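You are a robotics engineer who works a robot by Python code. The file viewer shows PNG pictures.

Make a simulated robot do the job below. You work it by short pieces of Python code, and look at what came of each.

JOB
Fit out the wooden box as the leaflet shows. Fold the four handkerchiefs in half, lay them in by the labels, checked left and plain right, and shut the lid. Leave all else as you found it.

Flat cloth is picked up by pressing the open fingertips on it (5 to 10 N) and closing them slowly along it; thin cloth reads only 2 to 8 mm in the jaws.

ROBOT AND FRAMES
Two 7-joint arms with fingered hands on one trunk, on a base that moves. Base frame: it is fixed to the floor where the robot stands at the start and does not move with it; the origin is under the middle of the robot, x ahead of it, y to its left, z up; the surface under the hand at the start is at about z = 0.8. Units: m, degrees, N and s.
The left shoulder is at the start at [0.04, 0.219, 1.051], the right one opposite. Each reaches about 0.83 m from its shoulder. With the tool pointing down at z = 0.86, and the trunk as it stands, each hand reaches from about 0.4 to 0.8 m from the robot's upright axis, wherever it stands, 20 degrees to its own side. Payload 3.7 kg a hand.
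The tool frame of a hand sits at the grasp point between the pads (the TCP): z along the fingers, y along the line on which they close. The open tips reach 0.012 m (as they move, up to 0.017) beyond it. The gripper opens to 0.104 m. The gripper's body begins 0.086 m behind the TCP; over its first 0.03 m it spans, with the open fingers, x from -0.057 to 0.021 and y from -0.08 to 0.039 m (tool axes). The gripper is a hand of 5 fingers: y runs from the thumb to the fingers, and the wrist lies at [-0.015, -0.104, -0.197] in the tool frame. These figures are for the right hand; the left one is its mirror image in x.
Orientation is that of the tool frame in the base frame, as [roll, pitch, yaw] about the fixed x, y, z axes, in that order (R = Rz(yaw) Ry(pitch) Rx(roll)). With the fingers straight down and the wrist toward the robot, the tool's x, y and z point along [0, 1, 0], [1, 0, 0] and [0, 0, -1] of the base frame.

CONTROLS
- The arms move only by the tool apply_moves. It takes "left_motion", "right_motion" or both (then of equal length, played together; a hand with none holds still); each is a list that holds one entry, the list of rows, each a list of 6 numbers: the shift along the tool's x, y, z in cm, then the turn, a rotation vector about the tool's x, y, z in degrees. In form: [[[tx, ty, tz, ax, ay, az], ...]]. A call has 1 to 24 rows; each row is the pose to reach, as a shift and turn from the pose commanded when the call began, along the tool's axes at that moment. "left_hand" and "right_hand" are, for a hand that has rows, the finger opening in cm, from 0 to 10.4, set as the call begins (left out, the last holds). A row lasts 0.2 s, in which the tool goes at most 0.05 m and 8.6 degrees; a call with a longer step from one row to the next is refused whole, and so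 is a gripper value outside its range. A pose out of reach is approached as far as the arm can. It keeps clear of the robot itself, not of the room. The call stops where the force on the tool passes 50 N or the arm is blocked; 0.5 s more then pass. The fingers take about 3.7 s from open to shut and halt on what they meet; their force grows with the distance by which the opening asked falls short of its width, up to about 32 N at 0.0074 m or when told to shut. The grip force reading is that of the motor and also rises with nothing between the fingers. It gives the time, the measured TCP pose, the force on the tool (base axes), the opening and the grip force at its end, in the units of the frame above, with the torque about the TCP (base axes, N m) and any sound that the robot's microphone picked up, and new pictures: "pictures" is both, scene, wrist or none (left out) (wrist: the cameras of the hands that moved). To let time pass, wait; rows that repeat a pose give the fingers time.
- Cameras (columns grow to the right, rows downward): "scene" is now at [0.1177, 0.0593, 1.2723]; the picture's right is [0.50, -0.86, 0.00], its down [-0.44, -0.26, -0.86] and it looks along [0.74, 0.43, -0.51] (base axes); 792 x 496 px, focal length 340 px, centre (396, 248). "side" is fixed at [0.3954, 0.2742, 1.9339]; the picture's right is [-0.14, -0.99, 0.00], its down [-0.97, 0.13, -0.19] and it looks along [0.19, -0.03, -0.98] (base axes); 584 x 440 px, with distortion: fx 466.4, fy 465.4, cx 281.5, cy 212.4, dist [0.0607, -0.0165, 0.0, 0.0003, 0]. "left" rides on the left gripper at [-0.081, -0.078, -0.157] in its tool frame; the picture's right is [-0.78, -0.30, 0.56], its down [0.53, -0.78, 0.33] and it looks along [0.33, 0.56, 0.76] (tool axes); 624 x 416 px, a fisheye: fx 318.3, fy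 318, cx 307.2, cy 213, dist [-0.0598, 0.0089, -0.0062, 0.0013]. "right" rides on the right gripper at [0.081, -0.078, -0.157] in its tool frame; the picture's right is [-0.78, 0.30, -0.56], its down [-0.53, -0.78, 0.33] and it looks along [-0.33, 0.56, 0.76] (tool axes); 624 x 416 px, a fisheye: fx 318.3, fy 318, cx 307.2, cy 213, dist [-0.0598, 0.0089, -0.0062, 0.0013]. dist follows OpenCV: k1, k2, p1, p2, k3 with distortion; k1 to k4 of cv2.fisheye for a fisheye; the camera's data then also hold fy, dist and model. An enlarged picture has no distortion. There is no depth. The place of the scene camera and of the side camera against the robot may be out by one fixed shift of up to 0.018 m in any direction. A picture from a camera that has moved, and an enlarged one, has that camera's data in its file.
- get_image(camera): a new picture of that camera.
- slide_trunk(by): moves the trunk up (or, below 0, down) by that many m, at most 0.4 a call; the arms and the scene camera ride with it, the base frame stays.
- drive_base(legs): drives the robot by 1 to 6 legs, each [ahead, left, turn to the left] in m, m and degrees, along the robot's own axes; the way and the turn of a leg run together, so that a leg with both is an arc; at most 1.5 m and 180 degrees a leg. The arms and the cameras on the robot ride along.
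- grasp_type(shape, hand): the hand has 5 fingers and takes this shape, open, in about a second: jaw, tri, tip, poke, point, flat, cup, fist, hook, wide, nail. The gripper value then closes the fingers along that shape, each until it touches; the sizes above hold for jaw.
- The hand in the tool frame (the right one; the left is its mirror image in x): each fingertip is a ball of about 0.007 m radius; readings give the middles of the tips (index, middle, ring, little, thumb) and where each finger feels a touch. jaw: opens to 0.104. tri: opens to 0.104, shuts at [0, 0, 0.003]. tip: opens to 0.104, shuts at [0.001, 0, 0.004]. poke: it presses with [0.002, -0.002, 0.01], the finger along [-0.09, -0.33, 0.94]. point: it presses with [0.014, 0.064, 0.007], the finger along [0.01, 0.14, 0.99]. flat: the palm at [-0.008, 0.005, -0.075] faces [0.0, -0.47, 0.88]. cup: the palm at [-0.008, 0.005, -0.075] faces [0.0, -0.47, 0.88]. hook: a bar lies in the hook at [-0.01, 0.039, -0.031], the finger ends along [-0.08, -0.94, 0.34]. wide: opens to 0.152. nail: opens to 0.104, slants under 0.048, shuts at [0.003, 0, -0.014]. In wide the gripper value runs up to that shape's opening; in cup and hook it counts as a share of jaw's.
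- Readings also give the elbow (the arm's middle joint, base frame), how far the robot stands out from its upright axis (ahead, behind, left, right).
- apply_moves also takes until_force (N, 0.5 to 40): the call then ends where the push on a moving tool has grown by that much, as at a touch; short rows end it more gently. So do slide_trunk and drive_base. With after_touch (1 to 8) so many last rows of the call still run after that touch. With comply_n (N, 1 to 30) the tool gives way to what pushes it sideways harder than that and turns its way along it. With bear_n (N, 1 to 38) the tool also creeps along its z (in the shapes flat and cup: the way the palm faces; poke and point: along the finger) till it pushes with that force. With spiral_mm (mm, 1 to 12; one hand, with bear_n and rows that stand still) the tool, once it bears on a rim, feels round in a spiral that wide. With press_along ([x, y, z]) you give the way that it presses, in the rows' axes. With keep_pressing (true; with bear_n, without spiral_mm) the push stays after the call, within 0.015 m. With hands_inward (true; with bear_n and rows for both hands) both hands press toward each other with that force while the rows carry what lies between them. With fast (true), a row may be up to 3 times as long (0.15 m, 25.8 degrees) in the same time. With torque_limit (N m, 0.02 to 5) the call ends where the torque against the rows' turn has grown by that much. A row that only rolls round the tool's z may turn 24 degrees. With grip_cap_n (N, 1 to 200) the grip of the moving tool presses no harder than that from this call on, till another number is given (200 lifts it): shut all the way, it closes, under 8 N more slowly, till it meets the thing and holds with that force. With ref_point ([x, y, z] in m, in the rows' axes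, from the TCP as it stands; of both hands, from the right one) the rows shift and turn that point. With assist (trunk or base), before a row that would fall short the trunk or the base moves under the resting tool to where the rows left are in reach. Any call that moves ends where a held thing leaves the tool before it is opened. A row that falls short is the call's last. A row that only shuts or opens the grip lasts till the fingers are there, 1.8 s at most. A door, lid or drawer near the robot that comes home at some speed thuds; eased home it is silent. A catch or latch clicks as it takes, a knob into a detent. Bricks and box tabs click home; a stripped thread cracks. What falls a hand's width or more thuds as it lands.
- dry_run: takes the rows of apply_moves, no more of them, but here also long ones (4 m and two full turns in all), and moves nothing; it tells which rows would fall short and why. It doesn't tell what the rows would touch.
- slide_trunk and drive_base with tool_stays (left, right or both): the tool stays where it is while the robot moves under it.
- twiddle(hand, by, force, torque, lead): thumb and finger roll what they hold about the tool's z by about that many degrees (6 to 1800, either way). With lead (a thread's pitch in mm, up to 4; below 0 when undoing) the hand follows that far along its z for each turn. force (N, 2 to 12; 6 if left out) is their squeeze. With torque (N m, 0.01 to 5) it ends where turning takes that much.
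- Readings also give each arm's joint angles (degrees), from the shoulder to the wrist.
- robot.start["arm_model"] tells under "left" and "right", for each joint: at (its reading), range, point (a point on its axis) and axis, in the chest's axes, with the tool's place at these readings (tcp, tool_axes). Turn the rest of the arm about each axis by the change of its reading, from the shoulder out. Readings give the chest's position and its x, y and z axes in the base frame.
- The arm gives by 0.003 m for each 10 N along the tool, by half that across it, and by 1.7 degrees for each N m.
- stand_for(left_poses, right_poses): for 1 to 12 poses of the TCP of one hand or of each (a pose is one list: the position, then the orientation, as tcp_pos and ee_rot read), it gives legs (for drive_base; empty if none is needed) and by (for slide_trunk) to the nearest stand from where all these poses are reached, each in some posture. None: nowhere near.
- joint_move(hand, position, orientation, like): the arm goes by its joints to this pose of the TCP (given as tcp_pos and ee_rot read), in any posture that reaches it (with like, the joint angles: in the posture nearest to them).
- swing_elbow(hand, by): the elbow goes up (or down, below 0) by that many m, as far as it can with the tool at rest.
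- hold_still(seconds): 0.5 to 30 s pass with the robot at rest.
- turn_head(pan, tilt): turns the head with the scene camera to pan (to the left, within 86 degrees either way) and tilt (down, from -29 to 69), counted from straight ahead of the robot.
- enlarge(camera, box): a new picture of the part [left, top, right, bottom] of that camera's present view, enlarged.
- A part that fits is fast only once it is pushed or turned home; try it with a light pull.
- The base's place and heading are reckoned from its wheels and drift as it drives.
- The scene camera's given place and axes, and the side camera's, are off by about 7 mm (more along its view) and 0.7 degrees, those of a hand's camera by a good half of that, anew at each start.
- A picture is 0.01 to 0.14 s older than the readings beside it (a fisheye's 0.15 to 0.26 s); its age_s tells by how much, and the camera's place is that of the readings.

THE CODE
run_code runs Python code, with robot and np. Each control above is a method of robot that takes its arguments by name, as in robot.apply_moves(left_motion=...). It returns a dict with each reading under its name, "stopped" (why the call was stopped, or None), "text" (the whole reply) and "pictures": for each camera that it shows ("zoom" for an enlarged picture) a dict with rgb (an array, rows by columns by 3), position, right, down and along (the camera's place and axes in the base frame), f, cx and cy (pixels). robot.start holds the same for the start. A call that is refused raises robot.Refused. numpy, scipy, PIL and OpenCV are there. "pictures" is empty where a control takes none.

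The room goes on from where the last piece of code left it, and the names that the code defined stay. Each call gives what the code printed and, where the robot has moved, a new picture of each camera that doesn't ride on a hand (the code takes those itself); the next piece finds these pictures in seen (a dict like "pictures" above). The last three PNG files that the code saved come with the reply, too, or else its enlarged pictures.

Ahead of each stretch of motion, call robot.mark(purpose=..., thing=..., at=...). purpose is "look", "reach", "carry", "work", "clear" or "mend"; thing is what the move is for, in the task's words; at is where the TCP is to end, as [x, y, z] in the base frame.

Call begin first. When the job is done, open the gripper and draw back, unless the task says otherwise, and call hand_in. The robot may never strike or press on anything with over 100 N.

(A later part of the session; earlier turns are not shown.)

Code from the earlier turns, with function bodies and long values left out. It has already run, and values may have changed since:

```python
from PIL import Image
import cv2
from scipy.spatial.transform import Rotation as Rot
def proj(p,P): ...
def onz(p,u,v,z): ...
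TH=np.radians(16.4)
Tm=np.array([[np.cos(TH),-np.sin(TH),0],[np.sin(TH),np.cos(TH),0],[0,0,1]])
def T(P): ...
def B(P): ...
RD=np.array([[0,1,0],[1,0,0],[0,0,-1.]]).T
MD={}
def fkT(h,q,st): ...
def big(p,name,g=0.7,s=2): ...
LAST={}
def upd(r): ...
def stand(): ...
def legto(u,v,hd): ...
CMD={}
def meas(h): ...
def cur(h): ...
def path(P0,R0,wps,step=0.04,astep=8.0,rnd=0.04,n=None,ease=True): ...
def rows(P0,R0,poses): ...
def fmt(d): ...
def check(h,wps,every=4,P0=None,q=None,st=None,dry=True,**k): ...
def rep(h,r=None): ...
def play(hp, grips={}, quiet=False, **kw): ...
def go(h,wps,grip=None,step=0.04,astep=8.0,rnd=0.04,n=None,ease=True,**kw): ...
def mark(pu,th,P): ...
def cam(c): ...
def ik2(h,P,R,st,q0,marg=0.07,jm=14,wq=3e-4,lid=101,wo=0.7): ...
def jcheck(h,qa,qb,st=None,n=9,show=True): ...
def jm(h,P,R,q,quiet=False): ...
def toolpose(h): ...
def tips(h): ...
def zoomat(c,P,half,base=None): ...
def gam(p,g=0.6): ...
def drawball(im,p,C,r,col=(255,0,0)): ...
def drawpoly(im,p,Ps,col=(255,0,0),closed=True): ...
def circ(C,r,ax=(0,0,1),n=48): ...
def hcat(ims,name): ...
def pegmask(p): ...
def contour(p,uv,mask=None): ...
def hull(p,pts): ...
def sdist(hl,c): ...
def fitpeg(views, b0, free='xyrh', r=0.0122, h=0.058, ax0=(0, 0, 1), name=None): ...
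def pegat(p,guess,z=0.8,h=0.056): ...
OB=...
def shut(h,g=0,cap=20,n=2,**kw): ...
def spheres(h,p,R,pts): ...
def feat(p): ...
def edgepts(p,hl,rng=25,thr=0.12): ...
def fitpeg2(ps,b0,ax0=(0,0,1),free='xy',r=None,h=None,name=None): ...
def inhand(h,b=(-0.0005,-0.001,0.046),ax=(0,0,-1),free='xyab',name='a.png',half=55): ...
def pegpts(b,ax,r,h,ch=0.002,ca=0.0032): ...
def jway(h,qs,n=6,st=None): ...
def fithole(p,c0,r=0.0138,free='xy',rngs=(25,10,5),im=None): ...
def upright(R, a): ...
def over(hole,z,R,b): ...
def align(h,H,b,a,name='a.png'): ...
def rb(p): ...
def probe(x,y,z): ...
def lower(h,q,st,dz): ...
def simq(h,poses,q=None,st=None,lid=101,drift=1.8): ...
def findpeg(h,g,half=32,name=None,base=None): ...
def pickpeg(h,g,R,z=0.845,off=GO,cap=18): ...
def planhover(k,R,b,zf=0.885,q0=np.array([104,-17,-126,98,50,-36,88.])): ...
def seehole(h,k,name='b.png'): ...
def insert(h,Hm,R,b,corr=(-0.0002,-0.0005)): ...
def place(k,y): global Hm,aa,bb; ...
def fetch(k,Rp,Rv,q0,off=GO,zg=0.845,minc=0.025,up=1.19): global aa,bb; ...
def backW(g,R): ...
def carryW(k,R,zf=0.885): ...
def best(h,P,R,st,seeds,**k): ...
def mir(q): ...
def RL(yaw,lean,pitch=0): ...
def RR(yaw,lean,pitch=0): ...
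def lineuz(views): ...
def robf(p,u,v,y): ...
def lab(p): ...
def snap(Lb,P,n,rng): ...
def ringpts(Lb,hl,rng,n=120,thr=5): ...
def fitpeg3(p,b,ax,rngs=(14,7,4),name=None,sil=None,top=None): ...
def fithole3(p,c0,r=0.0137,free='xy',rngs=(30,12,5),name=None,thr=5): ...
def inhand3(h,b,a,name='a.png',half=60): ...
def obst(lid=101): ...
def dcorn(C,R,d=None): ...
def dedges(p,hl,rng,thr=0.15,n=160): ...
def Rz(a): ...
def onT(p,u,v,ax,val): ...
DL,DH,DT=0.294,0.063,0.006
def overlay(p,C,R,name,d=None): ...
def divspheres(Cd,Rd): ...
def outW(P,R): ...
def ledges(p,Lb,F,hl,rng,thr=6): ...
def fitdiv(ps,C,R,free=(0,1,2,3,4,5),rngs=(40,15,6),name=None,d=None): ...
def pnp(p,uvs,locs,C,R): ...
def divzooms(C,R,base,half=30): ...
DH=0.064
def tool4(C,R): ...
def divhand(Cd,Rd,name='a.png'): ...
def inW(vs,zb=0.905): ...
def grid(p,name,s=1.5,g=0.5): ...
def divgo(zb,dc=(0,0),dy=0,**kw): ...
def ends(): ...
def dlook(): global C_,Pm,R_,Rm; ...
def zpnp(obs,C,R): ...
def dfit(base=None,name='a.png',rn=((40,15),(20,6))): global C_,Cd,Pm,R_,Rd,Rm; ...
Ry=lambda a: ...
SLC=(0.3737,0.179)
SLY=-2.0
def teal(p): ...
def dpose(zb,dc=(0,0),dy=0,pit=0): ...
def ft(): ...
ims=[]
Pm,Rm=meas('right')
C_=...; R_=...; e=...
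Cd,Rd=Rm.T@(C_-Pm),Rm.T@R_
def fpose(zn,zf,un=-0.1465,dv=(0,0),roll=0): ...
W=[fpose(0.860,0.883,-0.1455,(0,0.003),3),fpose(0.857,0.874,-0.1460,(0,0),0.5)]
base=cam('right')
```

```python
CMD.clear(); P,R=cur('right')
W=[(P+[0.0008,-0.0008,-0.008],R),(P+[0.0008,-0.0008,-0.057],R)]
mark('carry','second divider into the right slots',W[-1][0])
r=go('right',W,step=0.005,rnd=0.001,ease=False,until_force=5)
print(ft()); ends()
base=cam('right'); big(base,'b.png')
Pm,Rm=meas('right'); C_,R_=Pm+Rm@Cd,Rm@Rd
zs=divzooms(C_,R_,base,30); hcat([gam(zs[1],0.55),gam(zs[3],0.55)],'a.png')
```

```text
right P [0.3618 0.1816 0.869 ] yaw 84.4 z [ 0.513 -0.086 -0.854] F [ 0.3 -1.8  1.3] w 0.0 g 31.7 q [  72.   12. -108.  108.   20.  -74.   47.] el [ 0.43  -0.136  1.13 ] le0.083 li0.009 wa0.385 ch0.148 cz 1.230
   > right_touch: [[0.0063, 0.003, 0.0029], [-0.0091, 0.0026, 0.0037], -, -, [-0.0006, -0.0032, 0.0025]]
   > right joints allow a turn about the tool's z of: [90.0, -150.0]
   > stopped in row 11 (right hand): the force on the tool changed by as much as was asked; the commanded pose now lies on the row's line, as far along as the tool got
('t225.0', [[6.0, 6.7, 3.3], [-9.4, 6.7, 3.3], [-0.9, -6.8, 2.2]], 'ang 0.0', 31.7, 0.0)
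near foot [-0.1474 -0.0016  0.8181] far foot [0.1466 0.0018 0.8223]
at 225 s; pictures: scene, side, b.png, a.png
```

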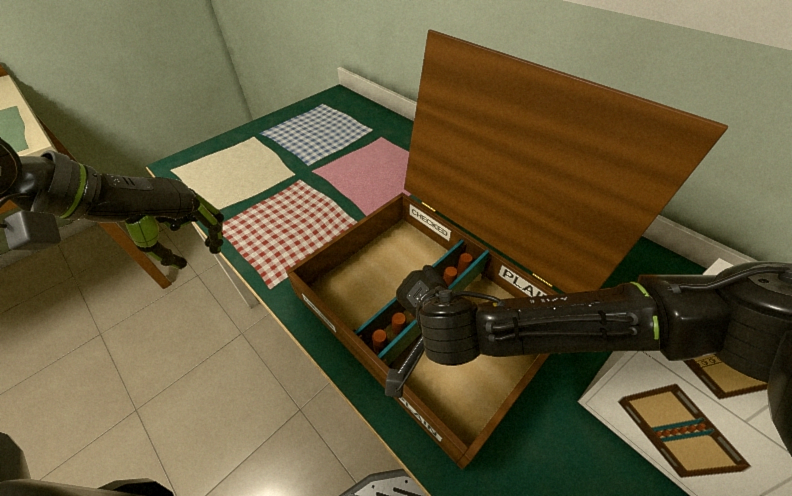

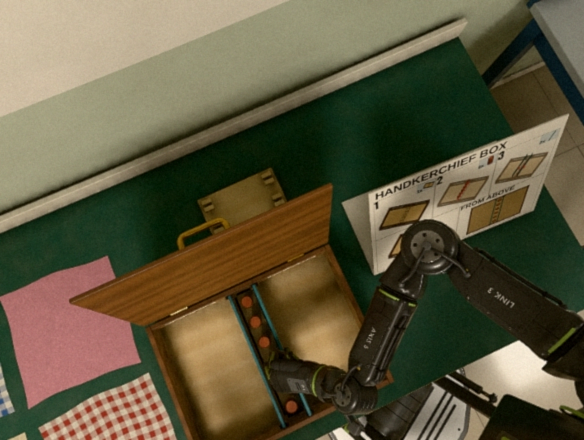

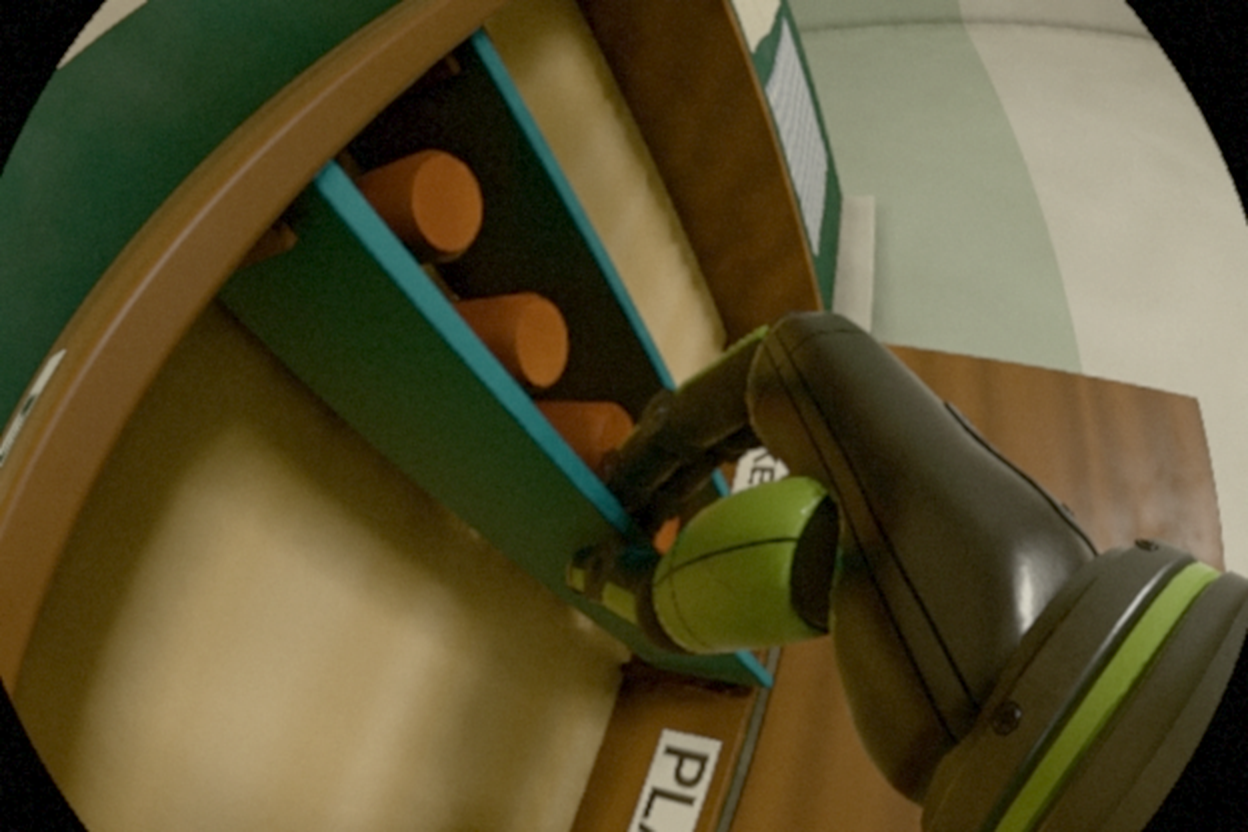

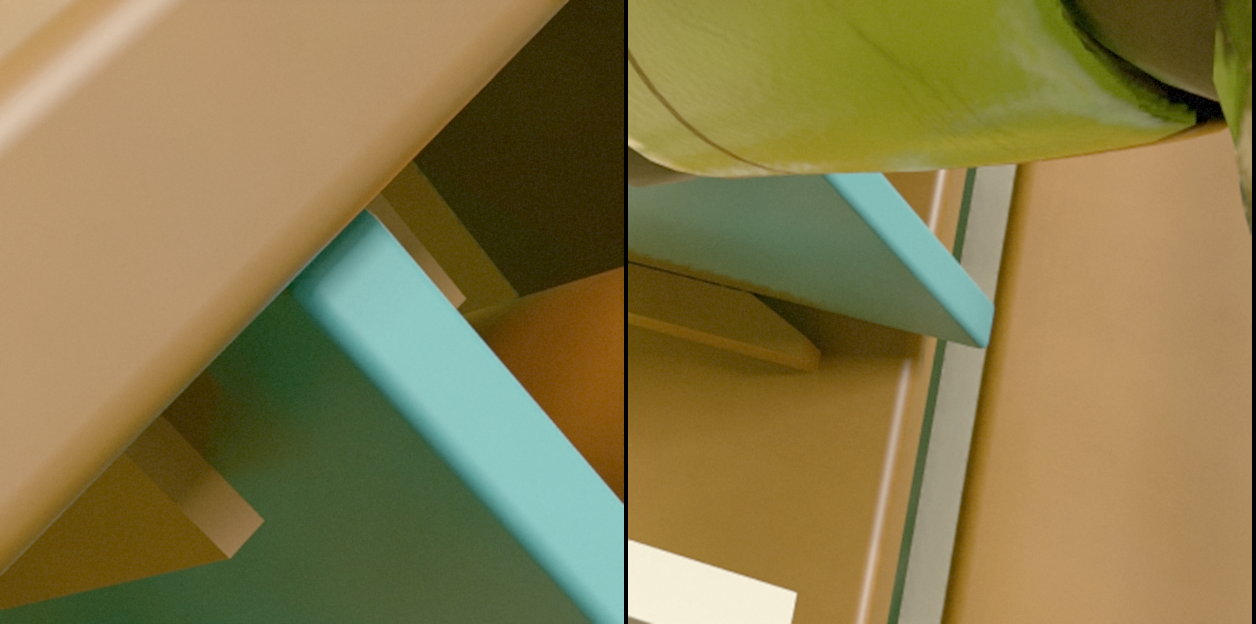

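```python
CMD.clear(); P,R=cur('right')
mark('clear','second divider',P+[0,-0.005,0.06])
ps=[(P+d,R) for d in np.array([[0,0,0.001],[0,-0.001,0.002],[0,-0.003,0.003],[0,-0.004,0.008],[0,-0.004,0.025],[0,-0.005,0.045]])]
r=play({'right':ps},{'right':1.6}); EXTRA={}
base=cam('right'); big(base,'b.png')
z1=zoomat('right',B([0.233,0.213,0.868]),70,base); z2=zoomat('right',B([0.514,0.2,0.868]),50,base); hcat([gam(z1,0.55),gam(z2,0.55)],'a.png')
```

```text
right P [0.3611 0.177  0.9139] yaw 84.3 z [ 0.512 -0.087 -0.854] F [ 0.1  0.1 -0.2] w 0.0168 g 0.1 q [  76.   13. -104.  113.   25.  -78.   45.] el [ 0.439 -0.141  1.152] le0.088 li0.015 wa0.386 ch0.136 cz 1.230
   > right joints allow a turn about the tool's z of: [50.0, -160.0]
at 227 s; pictures: scene, side, b.png, a.png
```

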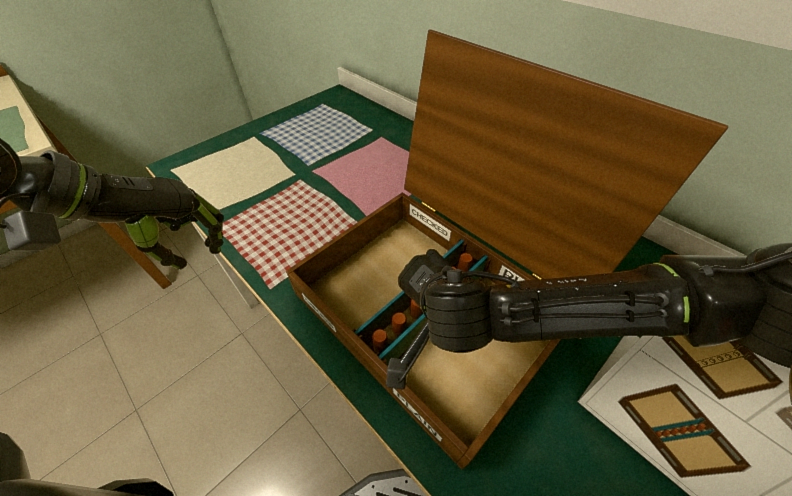

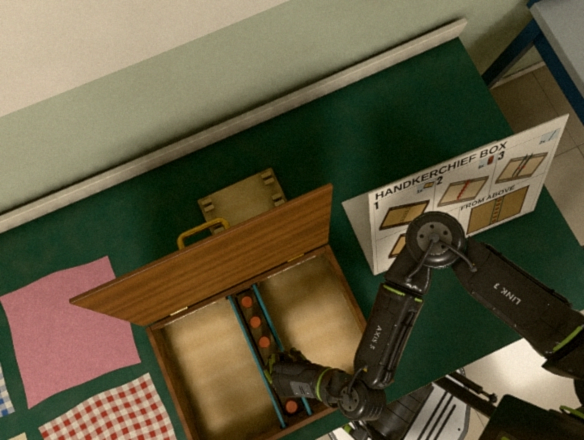

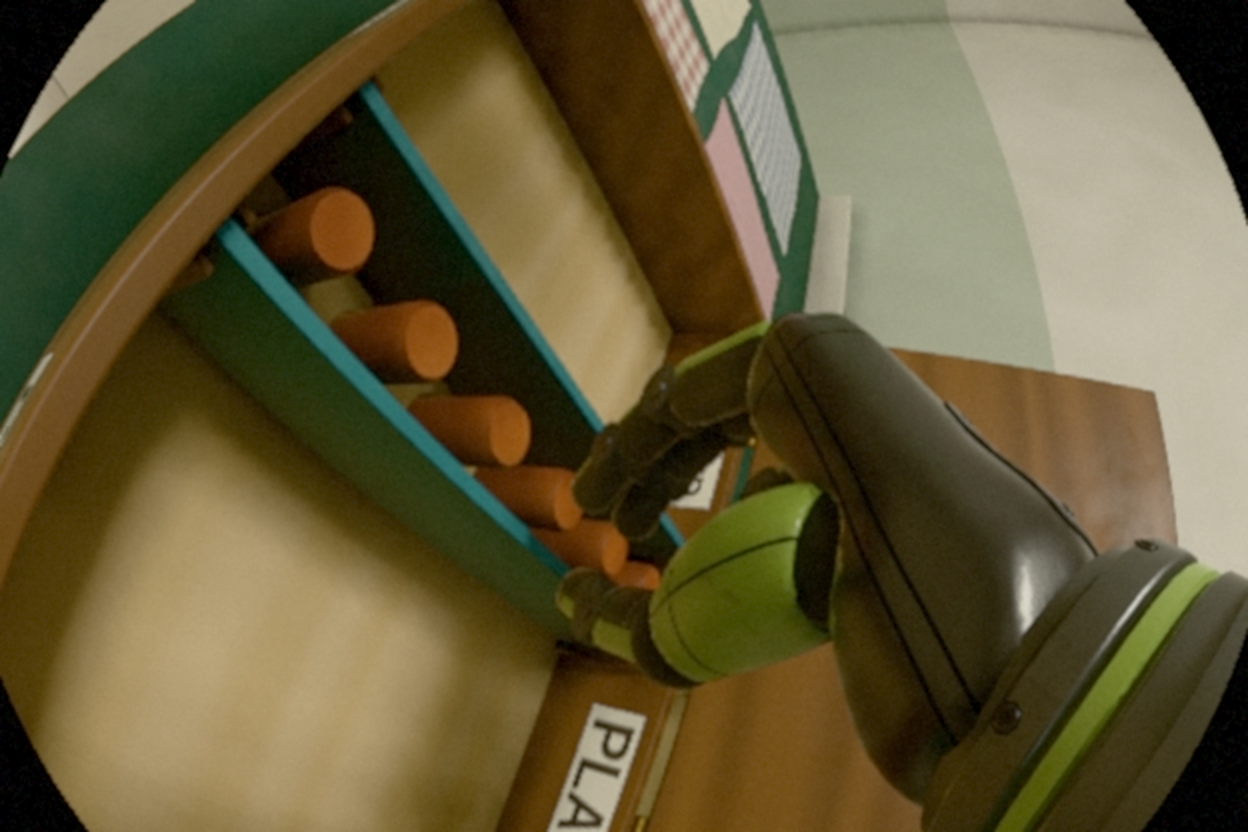

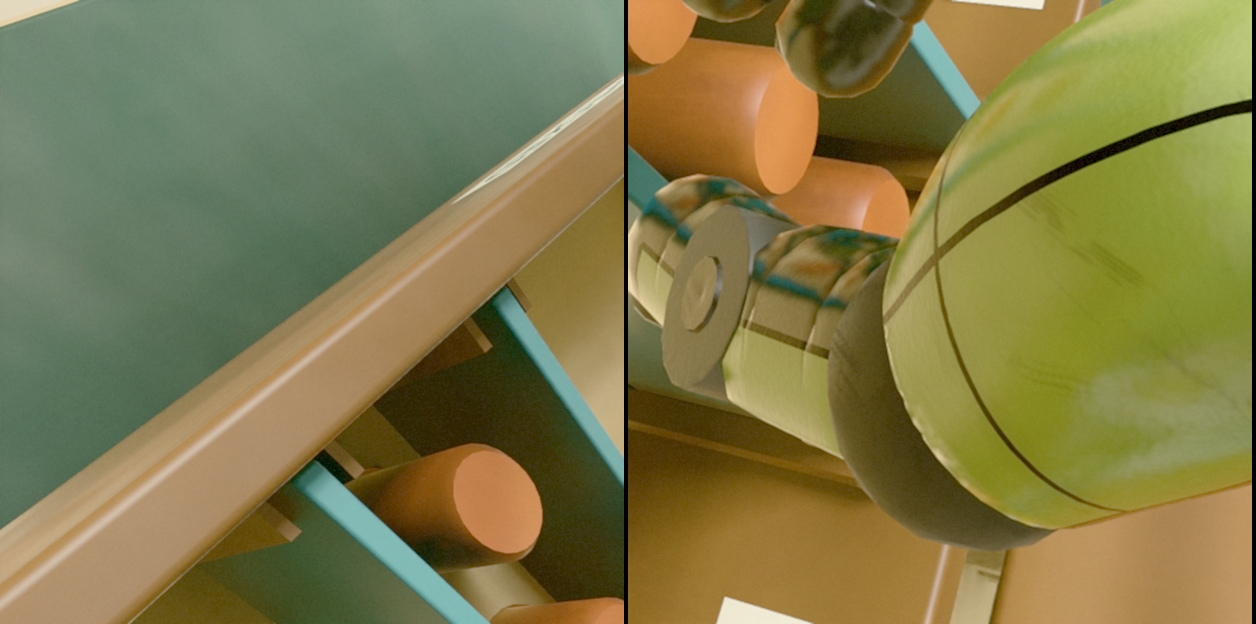

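```python
def topview(p,u0,u1,v0,v1,z=0.801,s=1000,g=0.7,gridl=0.05):
    H=int((u1-u0)*s); Wd=int((v1-v0)*s)
    uu,vv=np.meshgrid(u1-(np.arange(H)+0.5)/s,v1-(np.arange(Wd)+0.5)/s,indexing='ij')
    P=np.stack([uu.ravel(),vv.ravel(),np.full(uu.size,z)],1)@Tm.T
    uv=proj(p,P).astype(np.float32)
    im=cv2.remap(gam(p,g),uv[:,0].reshape(H,Wd),uv[:,1].reshape(H,Wd),cv2.INTER_CUBIC)
    if gridl:
        for u in np.arange(np.ceil(u0/gridl-1e-6)*gridl,u1,gridl):
            y=int((u1-u)*s); cv2.line(im,(0,y),(10,y),(255,255,0),1); cv2.putText(im,'%.2f'%u,(12,y+4),0,0.4,(255,255,0),1)
            for v in np.arange(np.ceil(v0/gridl-1e-6)*gridl,v1,gridl): cv2.circle(im,(int((v1-v)*s),y),1,(0,0,255),-1)
        for v in np.arange(np.ceil(v0/gridl-1e-6)*gridl,v1,gridl):
            x=int((v1-v)*s); cv2.line(im,(x,0),(x,10),(255,255,0),1); cv2.putText(im,'%.2f'%v,(x-14,22),0,0.4,(255,255,0),1)
    return im
print(np.allclose(B([0.3,0.2,0.8]),Tm@np.array([0.3,0.2,0.8])))
zs_=robot.enlarge(camera='scene',box=[130,85,450,300])['pictures']['zoom']
sd=cam('side')
a=topview(zs_,0.1,0.82,0.38,1.18,s=1100); b=topview(sd,0.1,0.82,0.38,0.9,s=1100)
Image.fromarray(a).save('a.png'); Image.fromarray(b).save('b.png'); big(zs_,'c.png',s=1.5)
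```

```text
True
Traceback (most recent call last):
  File "code139", line 18, in <module>
    Image.fromarray(a).save('a.png'); Image.fromarray(b).save('b.png'); big(zs_,'c.png',s=1.5)
                                                                        ~~~^^^^^^^^^^^^^^^^^^^
  File "code11", line 7, in big
    im=(255*(p['rgb']/255.)**g).astype(np.uint8); Image.fromarray(im).resize((im.shape[1]*s,im.shape[0]*s),Image.LANCZOS).save(name)
                                                  ~~~~~~~~~~~~~~~~~~~~~~~~~~^^^^^^^^^^^^^^^^^^^^^^^^^^^^^^^^^^^^^^^^^^^^^
TypeError: 'float' object cannot be interpreted as an integer
at 227 s; pictures: a.png, b.png
```

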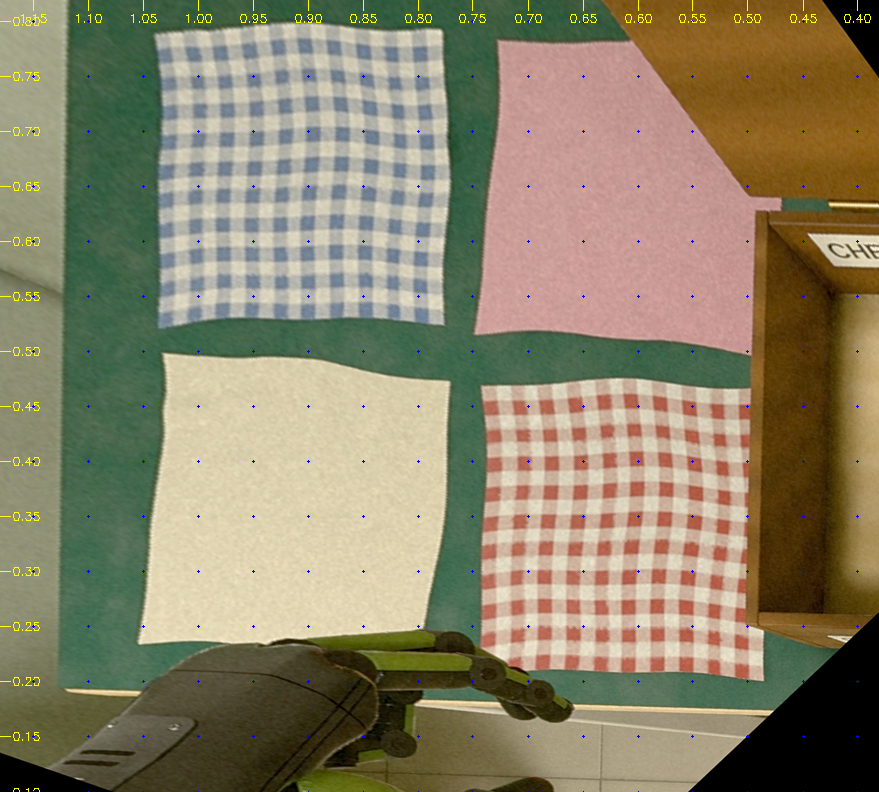

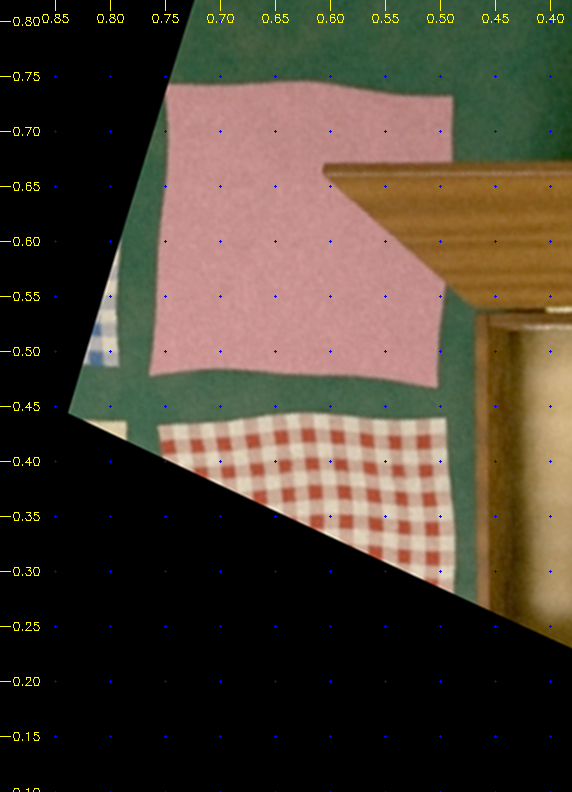

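```python
print(np.degrees(TH),Tm,OB,RD)
print(LAST['robot x, y, heading'],LAST['trunk travel left (down, up)'],LAST['stands out'])
```

```text
16.4 [[ 0.9593 -0.2823  0.    ]
 [ 0.2823  0.9593  0.    ]
 [ 0.      0.      1.    ]] {'leaf': (array([ 0.408, -0.1  ,  0.8  ]), array([-0.027, -0.425,  0.   ]), array([ 0.155, -0.008,  0.267])), 'hinge': array([ 0.526, -0.014,  0.888]), 'hdir': array([0.008, 0.436, 0.   ])} [[ 0.  1.  0.]
 [ 1.  0.  0.]
 [ 0.  0. -1.]]
[0.0247, -0.0553, 44.7] [-0.468, 0.004] [0.46, 0.29, 0.59, 0.34]
at 227 s; pictures: none, as the robot has not moved
```

```python
TH=np.radians(14.45); Tm=Rot.from_euler('z',TH).as_matrix(); CMD.clear()
print(stand())
sc=cam('scene'); lc=cam('left'); rc=cam('right')
Image.fromarray(topview(sc,0.1,0.6,-0.1,0.55,z=0.884,s=1500)).save('a.png')
Image.fromarray(topview(lc,0.05,0.85,0.0,1.15,z=0.801,s=1000)).save('b.png')
Image.fromarray(topview(rc,0.1,0.85,0.0,1.15,z=0.801,s=1000)).save('c.png')
```

```text
(np.float64(0.009322678079212006), np.float64(-0.05919905128827135), np.float64(30.225886475134427), np.float64(1.2299000000000002))
at 227 s; pictures: a.png, b.png, c.png
```

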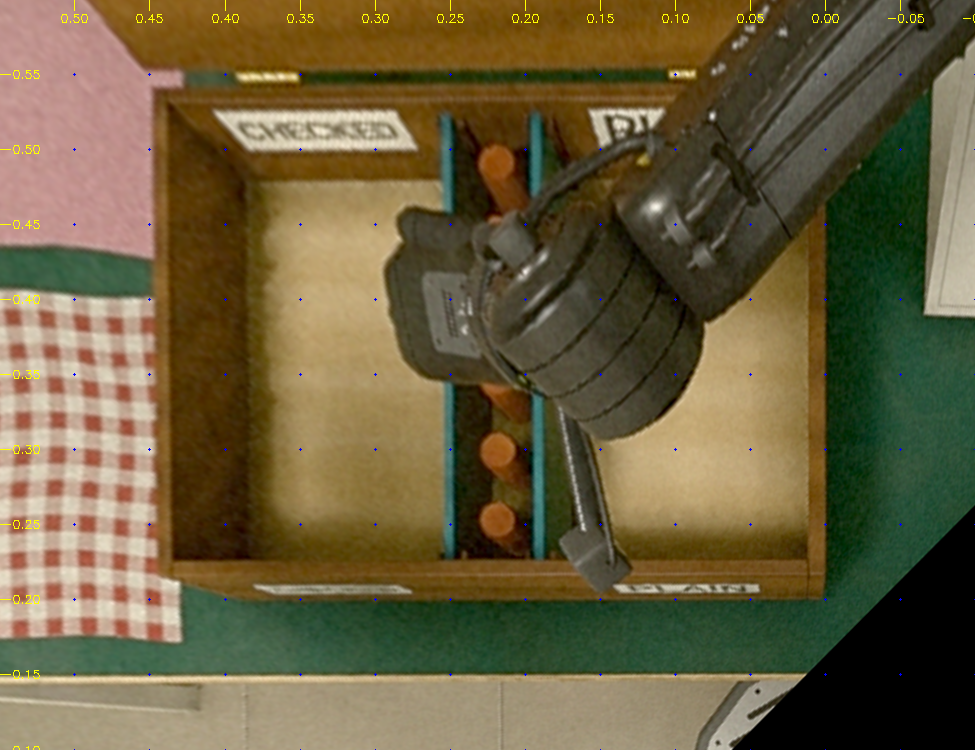

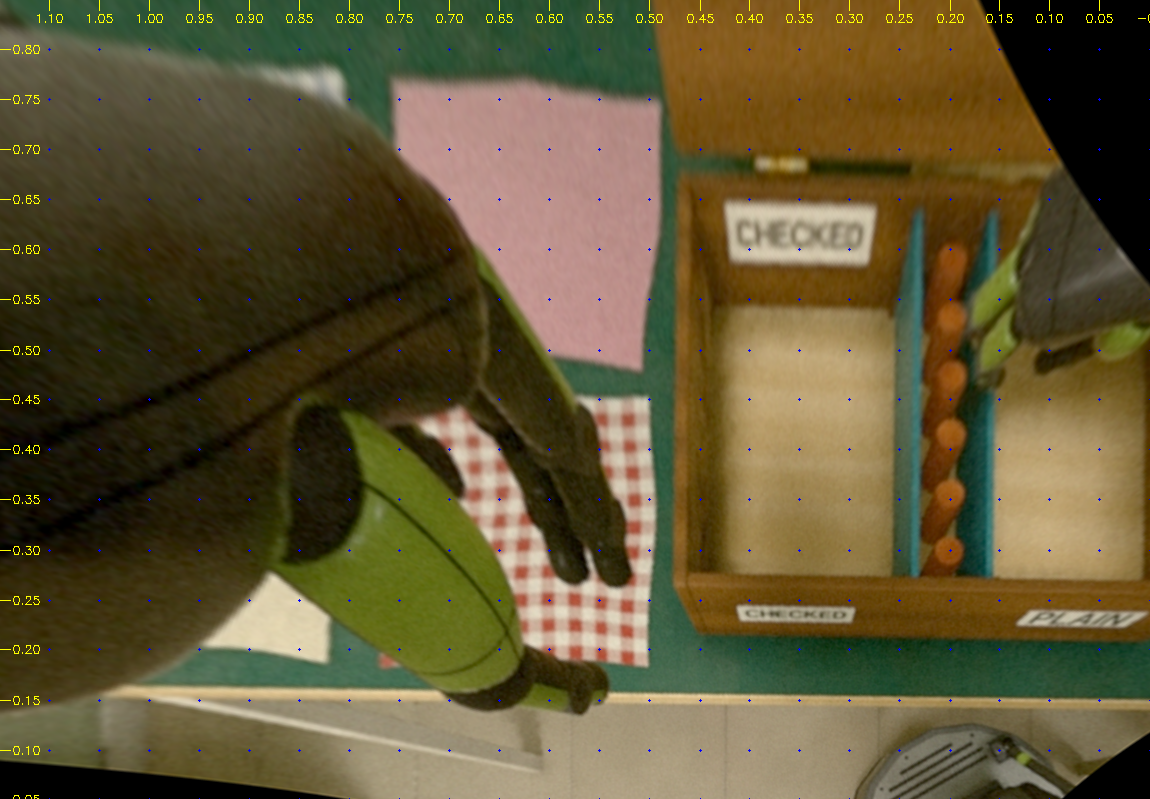

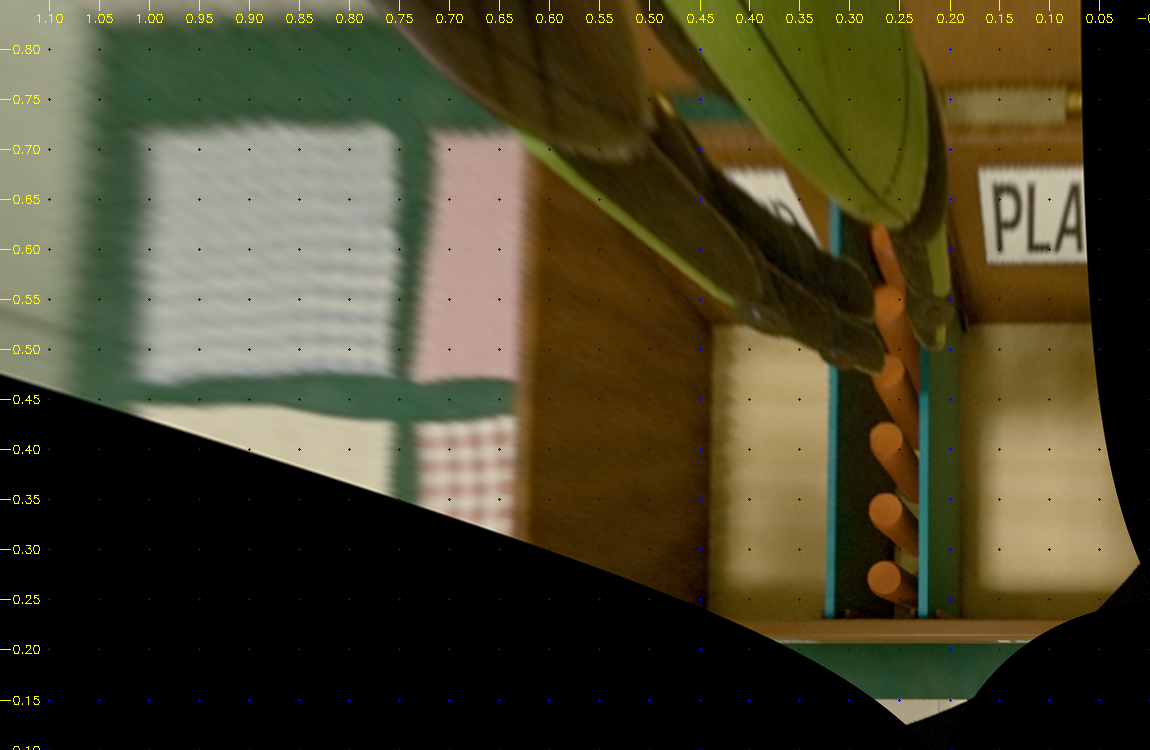

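```python
OB['hinge']=np.array([0.527,0.0,0.888]); OB['hdir']=np.array([0.0,0.445,0.0])
o,a,b=OB['leaf']; Q=Rz(1.2); OB['leaf']=(o+[0.005,0.015,0],Q@a,Q@b)
def planeview(p,h,ax,val,r0,r1,s=3500,g=0.5):
    P,R=toolpose(h); o=[i for i in range(3) if i!=ax]
    A=np.arange(r0[0],r0[1],1/s); Bz=np.arange(r1[0],r1[1],1/s); aa,bb=np.meshgrid(A,Bz)
    L=np.zeros(aa.shape+(3,)); L[...,ax]=val; L[...,o[0]]=aa; L[...,o[1]]=bb
    uv=proj(p,L.reshape(-1,3)@R.T+P).astype(np.float32)
    im=cv2.remap(gam(p,g),uv[:,0].reshape(aa.shape),uv[:,1].reshape(aa.shape),cv2.INTER_CUBIC)
    for a in np.arange(-0.2,0.2,0.02):
        x=int((a-r0[0])*s); y=int((a-r1[0])*s)
        cv2.putText(im,'%.0f'%(a*100),(x-8,12),0,0.4,(255,0,0),1); cv2.putText(im,'%.0f'%(a*100),(2,y+4),0,0.4,(255,0,0),1)
        for b in np.arange(-0.2,0.2,0.02): cv2.circle(im,(x,int((b-r1[0])*s)),1,(255,0,0),-1)
    print('view dir in tool',(R.T@(P-np.array(p['position']))).round(3))
    return im
zl=zoomat('scene',np.array(LAST['left_tcp_pos'])+[0,0,0.05],70); zr=zoomat('left',np.array(LAST['right_tcp_pos'])+[0,0,0.05],70)
hcat([planeview(zl,'left',0,0.0,(-0.11,0.06),(-0.14,0.03)),planeview(zr,'right',0,0.0,(-0.11,0.06),(-0.14,0.03))],'a.png')
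hcat([gam(zl,0.5),cv2.resize(gam(zr,0.5),None,fx=zl['rgb'].shape[0]/zr['rgb'].shape[0],fy=zl['rgb'].shape[0]/zr['rgb'].shape[0])],'b.png')
print(LAST['left_fingertips'],LAST['right_fingertips']); rep('left')
```

```text
view dir in tool [0.418 0.006 0.367]
view dir in tool [-0.133 -0.131  0.43 ]
[[-0.0077, 0.0221, 0.0046], [0.0091, 0.022, 0.0036], [0.025, -0.0065, -0.056], [0.036, -0.007, -0.0628], [-0.0001, -0.0232, 0.003]] [[0.009, 0.0149, 0.0039], [-0.0082, 0.0143, 0.0045], [-0.0257, -0.007, -0.057], [-0.0358, -0.0077, -0.062], [0.0006, -0.0163, 0.003]]
left P [0.1079 0.4341 1.048 ] yaw -1.1 z [ 0.002 -0.004 -1.   ] F [-0.6 -0.   0.1] w 0.028 g 0.1 q [ 58. 109. -61. 127. 106. -46. -16.] el [-0.279  0.377  1.285] le0.613 li0.406 wa0.754 ch0.214 cz 1.230
at 227 s; pictures: a.png, b.png
```

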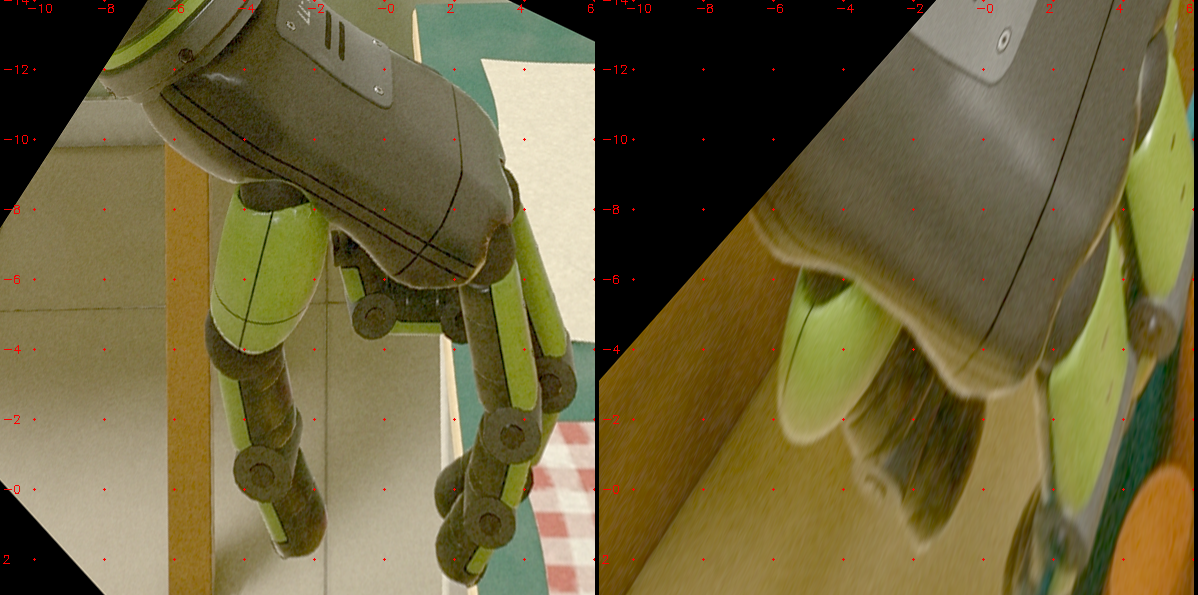

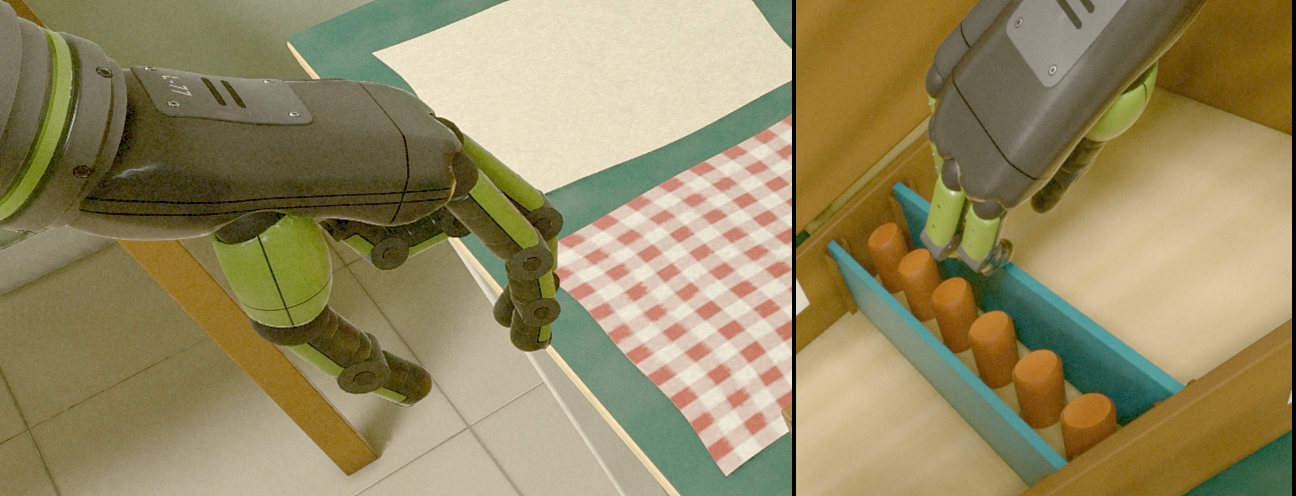

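```python
print(MD['left']['rng'].tolist())
HS=0.112
def two(uc,vc,z,lf=0,ln=0,yw=0,hs=None):
    hs=hs or HS; d=Rz(yw)@[hs,0,0]; c=np.array([uc,vc,z])
    return {'left':(c+d,RL(-90+yw,lf)),'right':(c-d,RR(90+yw,ln))}
def marg(h,q): m=MD[h]['rng']; return np.minimum(q-m[:,0],m[:,1]-q).min()
def mutual(ql,qr,st):
    a=spheres('left',*fkT('left',ql,st)); b=spheres('right',*fkT('right',qr,st))
    return (np.linalg.norm(a[0][:,None]-b[0][None],axis=2)-a[1][:,None]-b[1][None]).min()
seed=np.array([76,13,-104,113,25,-70,45.])
import itertools
res=[]
for h_,a_,dv in itertools.product((0,-15,-28),(0.39,0.43),(-0.1,0.0,0.12,0.22)):
    st=(0.366-a_,0.34+dv,h_,1.23); row=[]
    for key in (two(0.366,0.31,0.83,25),two(0.366,0.42,1.03,20)):
        ol=ik2('left',*key['left'],st,seed,marg=0.03); orr=ik2('right',*key['right'],st,seed,marg=0.03)
        row.append('L%s m%.0f e%.3f R%s m%.0f e%.3f ch%.2f mu%.2f'%(ol[0].round(0).astype(int).tolist(),marg('left',ol[0]),ol[1],orr[0].round(0).astype(int).tolist(),marg('right',orr[0]),orr[1],orr[2]['chest'],mutual(ol[0],orr[0],st)))
    print(h_,a_,dv,'\n  '+'\n  '.join(row))
```

```text
[[-66.0, 170.0], [-23.0, 147.0], [-147.0, 147.0], [2.0, 144.0], [-164.0, 164.0], [-115.0, 115.0], [-172.0, 172.0]]
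0 0.39 -0.1 
  L[91, 28, -136, 93, 24, -3, 30] m11 e0.000 R[75, 18, -116, 112, 50, -33, 22] m31 e0.000 ch0.09 mu0.04
  L[68, 55, -63, 102, 96, -63, -56] m42 e0.000 R[78, 1, -81, 108, 71, -66, 17] m24 e0.000 ch0.07 mu0.05
0 0.39 0.0 
  L[89, 13, -132, 87, 29, -10, 34] m15 e0.000 R[87, 31, -132, 121, 43, -20, 26] m15 e0.000 ch0.09 mu0.04
  L[74, 43, -71, 103, 87, -59, -40] m41 e0.000 R[80, 20, -82, 124, 76, -63, 15] m20 e0.000 ch0.07 mu0.05
0 0.39 0.12 
  L[88, -7, -133, 71, 47, -11, 29] m14 e0.000 R[67, 63, -109, 123, 80, -32, -36] m21 e0.000 ch0.12 mu0.04
  L[79, 24, -78, 96, 77, -57, -26] m47 e0.000 R[80, 46, -80, 136, 87, -60, 0] m8 e0.000 ch0.07 mu0.05
0 0.39 0.22 
  L[63, -17, -93, 47, 60, -33, -27] m6 e0.000 R[56, 78, -95, 118, 104, -39, -70] m26 e0.000 ch0.20 mu0.04
  L[80, 7, -79, 84, 72, -58, -21] m30 e0.000 R[78, 69, -77, 139, 103, -60, -24] m5 e0.000 ch0.10 mu0.05
0 0.43 -0.1 
  L[60, 34, -85, 83, 80, -33, -57] m57 e0.000 R[72, 20, -110, 105, 63, -34, 5] m37 e0.000 ch0.13 mu0.04
  L[67, 48, -59, 92, 95, -67, -61] m48 e0.000 R[77, 2, -78, 102, 74, -67, 8] m25 e0.000 ch0.11 mu0.05
0 0.43 0.0 
  L[69, 20, -99, 77, 73, -27, -37] m43 e0.000 R[75, 37, -114, 114, 69, -30, -9] m30 e0.000 ch0.13 mu0.04
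  L[72, 37, -66, 93, 87, -63, -47] m51 e0.000 R[78, 20, -78, 117, 80, -65, 5] m27 e0.000 ch0.11 mu0.05
0 0.43 0.12 
  L[66, 0, -95, 59, 68, -31, -33] m23 e0.000 R[59, 60, -95, 116, 88, -39, -44] m28 e0.000 ch0.15 mu0.04
  L[77, 20, -73, 86, 79, -60, -35] m43 e0.000 R[76, 44, -75, 128, 90, -64, -8] m16 e0.000 ch0.11 mu0.05
0 0.43 0.22 
  L[63, -21, -90, 33, 73, -30, -45] m2 e0.008 R[52, 73, -86, 111, 106, -45, -71] m33 e0.000 ch0.21 mu0.04
  L[78, 4, -74, 73, 74, -59, -31] m27 e0.000 R[74, 64, -73, 130, 104, -64, -28] m14 e0.000 ch0.13 mu0.05
-15 0.39 -0.1 
  L[88, 52, -131, 105, 18, -11, 28] m16 e0.000 R[66, 7, -105, 101, 66, -42, -7] m30 e0.000 ch0.09 mu0.04
  L[82, 82, -83, 114, 104, -50, -56] m30 e0.000 R[79, -13, -83, 98, 78, -64, 5] m10 e0.000 ch0.04 mu0.05
-15 0.39 0.0 
  L[83, 38, -123, 101, 25, -21, 28] m24 e0.000 R[66, 25, -104, 110, 73, -41, -20] m34 e0.000 ch0.11 mu0.04
  L[80, 67, -80, 117, 88, -51, -33] m27 e0.000 R[75, 4, -78, 113, 80, -68, 1] m27 e0.000 ch0.06 mu0.05
-15 0.39 0.12 
  L[79, 19, -117, 87, 35, -27, 25] m30 e0.000 R[58, 45, -91, 112, 86, -48, -47] m32 e0.000 ch0.14 mu0.04
  L[84, 46, -85, 111, 75, -52, -14] m33 e0.000 R[74, 27, -74, 124, 90, -69, -11] m20 e0.000 ch0.09 mu0.05
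-15 0.39 0.22 
  L[75, 2, -111, 68, 47, -29, 12] m25 e0.000 R[51, 57, -80, 107, 98, -56, -68] m37 e0.000 ch0.20 mu0.04
  L[85, 29, -85, 100, 70, -55, -6] m44 e0.000 R[70, 45, -67, 126, 100, -72, -28] m18 e0.000 ch0.12 mu0.05
-15 0.43 -0.1 
  L[91, 47, -135, 97, 25, -4, 26] m12 e0.000 R[61, 6, -96, 93, 72, -48, -20] m29 e0.000 ch0.12 mu0.04
  L[75, 77, -75, 105, 105, -54, -59] m39 e0.000 R[79, -14, -81, 89, 82, -64, -4] m9 e0.000 ch0.08 mu0.05
-15 0.43 0.0 
  L[88, 33, -130, 92, 27, -12, 32] m17 e0.000 R[60, 23, -93, 102, 78, -48, -31] m42 e0.000 ch0.14 mu0.04
  L[76, 63, -74, 107, 91, -54, -40] m37 e0.000 R[74, 3, -75, 105, 82, -70, -7] m26 e0.000 ch0.10 mu0.05
-15 0.43 0.12 
  L[85, 14, -126, 78, 42, -16, 26] m21 e0.000 R[55, 40, -83, 104, 88, -55, -52] m40 e0.000 ch0.17 mu0.04
  L[80, 44, -79, 102, 79, -54, -23] m42 e0.000 R[72, 24, -71, 115, 91, -72, -18] m29 e0.000 ch0.13 mu0.05
-15 0.43 0.22 
  L[71, 2, -103, 57, 60, -28, -9] m25 e0.000 R[49, 51, -73, 99, 98, -62, -70] m45 e0.000 ch0.22 mu0.04
  L[82, 27, -80, 90, 73, -56, -17] m50 e0.000 R[68, 40, -65, 117, 100, -76, -32] m27 e0.000 ch0.16 mu0.05
-28 0.39 -0.1 
  L[78, 74, -123, 114, 16, -15, 23] m24 e0.000 R[58, -3, -98, 92, 72, -51, -24] m20 e0.000 ch0.08 mu0.04
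  L[102, 105, -102, 122, 104, -53, -57] m22 e0.000 R[88, -21, -90, 93, 91, -53, -5] m2 e0.015 ch0.01 mu0.03
-28 0.39 0.0 
  L[76, 58, -117, 111, 17, -27, 31] m30 e0.000 R[58, 13, -94, 100, 78, -53, -36] m36 e0.000 ch0.12 mu0.04
  L[89, 89, -91, 126, 89, -47, -32] m18 e0.000 R[72, -8, -77, 104, 82, -73, -10] m15 e0.000 ch0.05 mu0.05
-28 0.39 0.12 
  L[76, 37, -113, 99, 24, -34, 33] m34 e0.000 R[55, 29, -84, 102, 87, -60, -55] m42 e0.000 ch0.17 mu0.04
  L[88, 66, -90, 122, 73, -50, -7] m22 e0.000 R[71, 12, -72, 114, 90, -75, -21] m30 e0.000 ch0.10 mu0.05
-28 0.39 0.22 
  L[75, 20, -110, 83, 34, -34, 28] m37 e0.000 R[51, 39, -74, 96, 94, -69, -72] m46 e0.000 ch0.19 mu0.04
  L[88, 47, -90, 112, 66, -53, 4] m32 e0.000 R[68, 27, -65, 115, 98, -80, -35] m29 e0.000 ch0.15 mu0.05
-28 0.43 -0.1 
  L[89, 69, -133, 106, 18, -9, 26] m14 e0.000 R[55, -6, -92, 83, 75, -56, -34] m17 e0.000 ch0.09 mu0.04
  L[99, 99, -100, 113, 108, -52, -61] m31 e0.000 R[88, -21, -90, 86, 96, -52, -14] m2 e0.022 ch0.05 mu0.05
-28 0.43 0.0 
  L[82, 55, -122, 103, 22, -19, 28] m25 e0.000 R[55, 9, -88, 91, 80, -59, -43] m32 e0.000 ch0.12 mu0.04
  L[86, 85, -88, 117, 94, -47, -38] m27 e0.000 R[73, -10, -76, 94, 85, -72, -18] m13 e0.000 ch0.08 mu0.05
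-28 0.43 0.12 
  L[80, 36, -117, 91, 31, -26, 29] m30 e0.000 R[53, 23, -79, 92, 88, -65, -59] m46 e0.000 ch0.15 mu0.04
  L[85, 64, -86, 114, 78, -50, -16] m30 e0.000 R[70, 8, -69, 104, 91, -78, -27] m31 e0.000 ch0.14 mu0.05
-28 0.43 0.22 
  L[78, 19, -113, 74, 43, -27, 21] m34 e0.000 R[51, 32, -70, 87, 93, -73, -74] m42 e0.000 ch0.17 mu0.04
  L[86, 46, -86, 104, 71, -53, -6] m40 e0.000 R[68, 21, -64, 105, 97, -83, -39] m32 e0.000 ch0.17 mu0.05
at 227 s; pictures: none, as the robot has not moved
```

```python
sc=cam('scene'); big(sc,'a.png',s=2)
print('side table leg',T(onz(sc,165,289,0)),'table leg',T(onz(sc,254,307,0)))
big(lc,'b.png')
def rf(x,y,z,st=None):
    st=st or stand(); return np.array([st[0],st[1],0])+Rz(st[2])@[x,y,z]
s0=stand()
P,R=cur('right')
W=[(P+[-0.01,-0.01,0.04],None),(rf(0.30,-0.06,1.0),RR(90+s0[2],0))]
check('right',W,every=2)
```

```text
side table leg [-0.0644  1.4753  0.    ] table leg [0.1954 1.0748 0.    ]
1 [0.341 0.166 0.955] [ 78.  18. -98. 122.  32. -80.  41.] e0.000 le0.088 li0.132 wa0.392 ch0.111 [ 0.45 -0.15  1.17]
3 [0.326 0.121 0.973] [ 79.  31. -93. 130.  47. -69.  28.] e0.000 le0.085 li0.167 wa0.379 ch0.095 [ 0.47 -0.22  1.18]
5 [0.31  0.074 0.989] [ 81.  43. -89. 133.  69. -57.   9.] e0.000 le0.095 li0.179 wa0.381 ch0.090 [ 0.47 -0.28  1.19]
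7 [0.299 0.04  1.   ] [ 80.  50. -87. 133.  88. -55. -10.] e0.000 le0.102 li0.171 wa0.390 ch0.092 [ 0.46 -0.32  1.19]
min le0.085 li0.121 wa0.378 ch0.090
every row is in reach
at 227 s; pictures: scene, side, a.png, b.png
```

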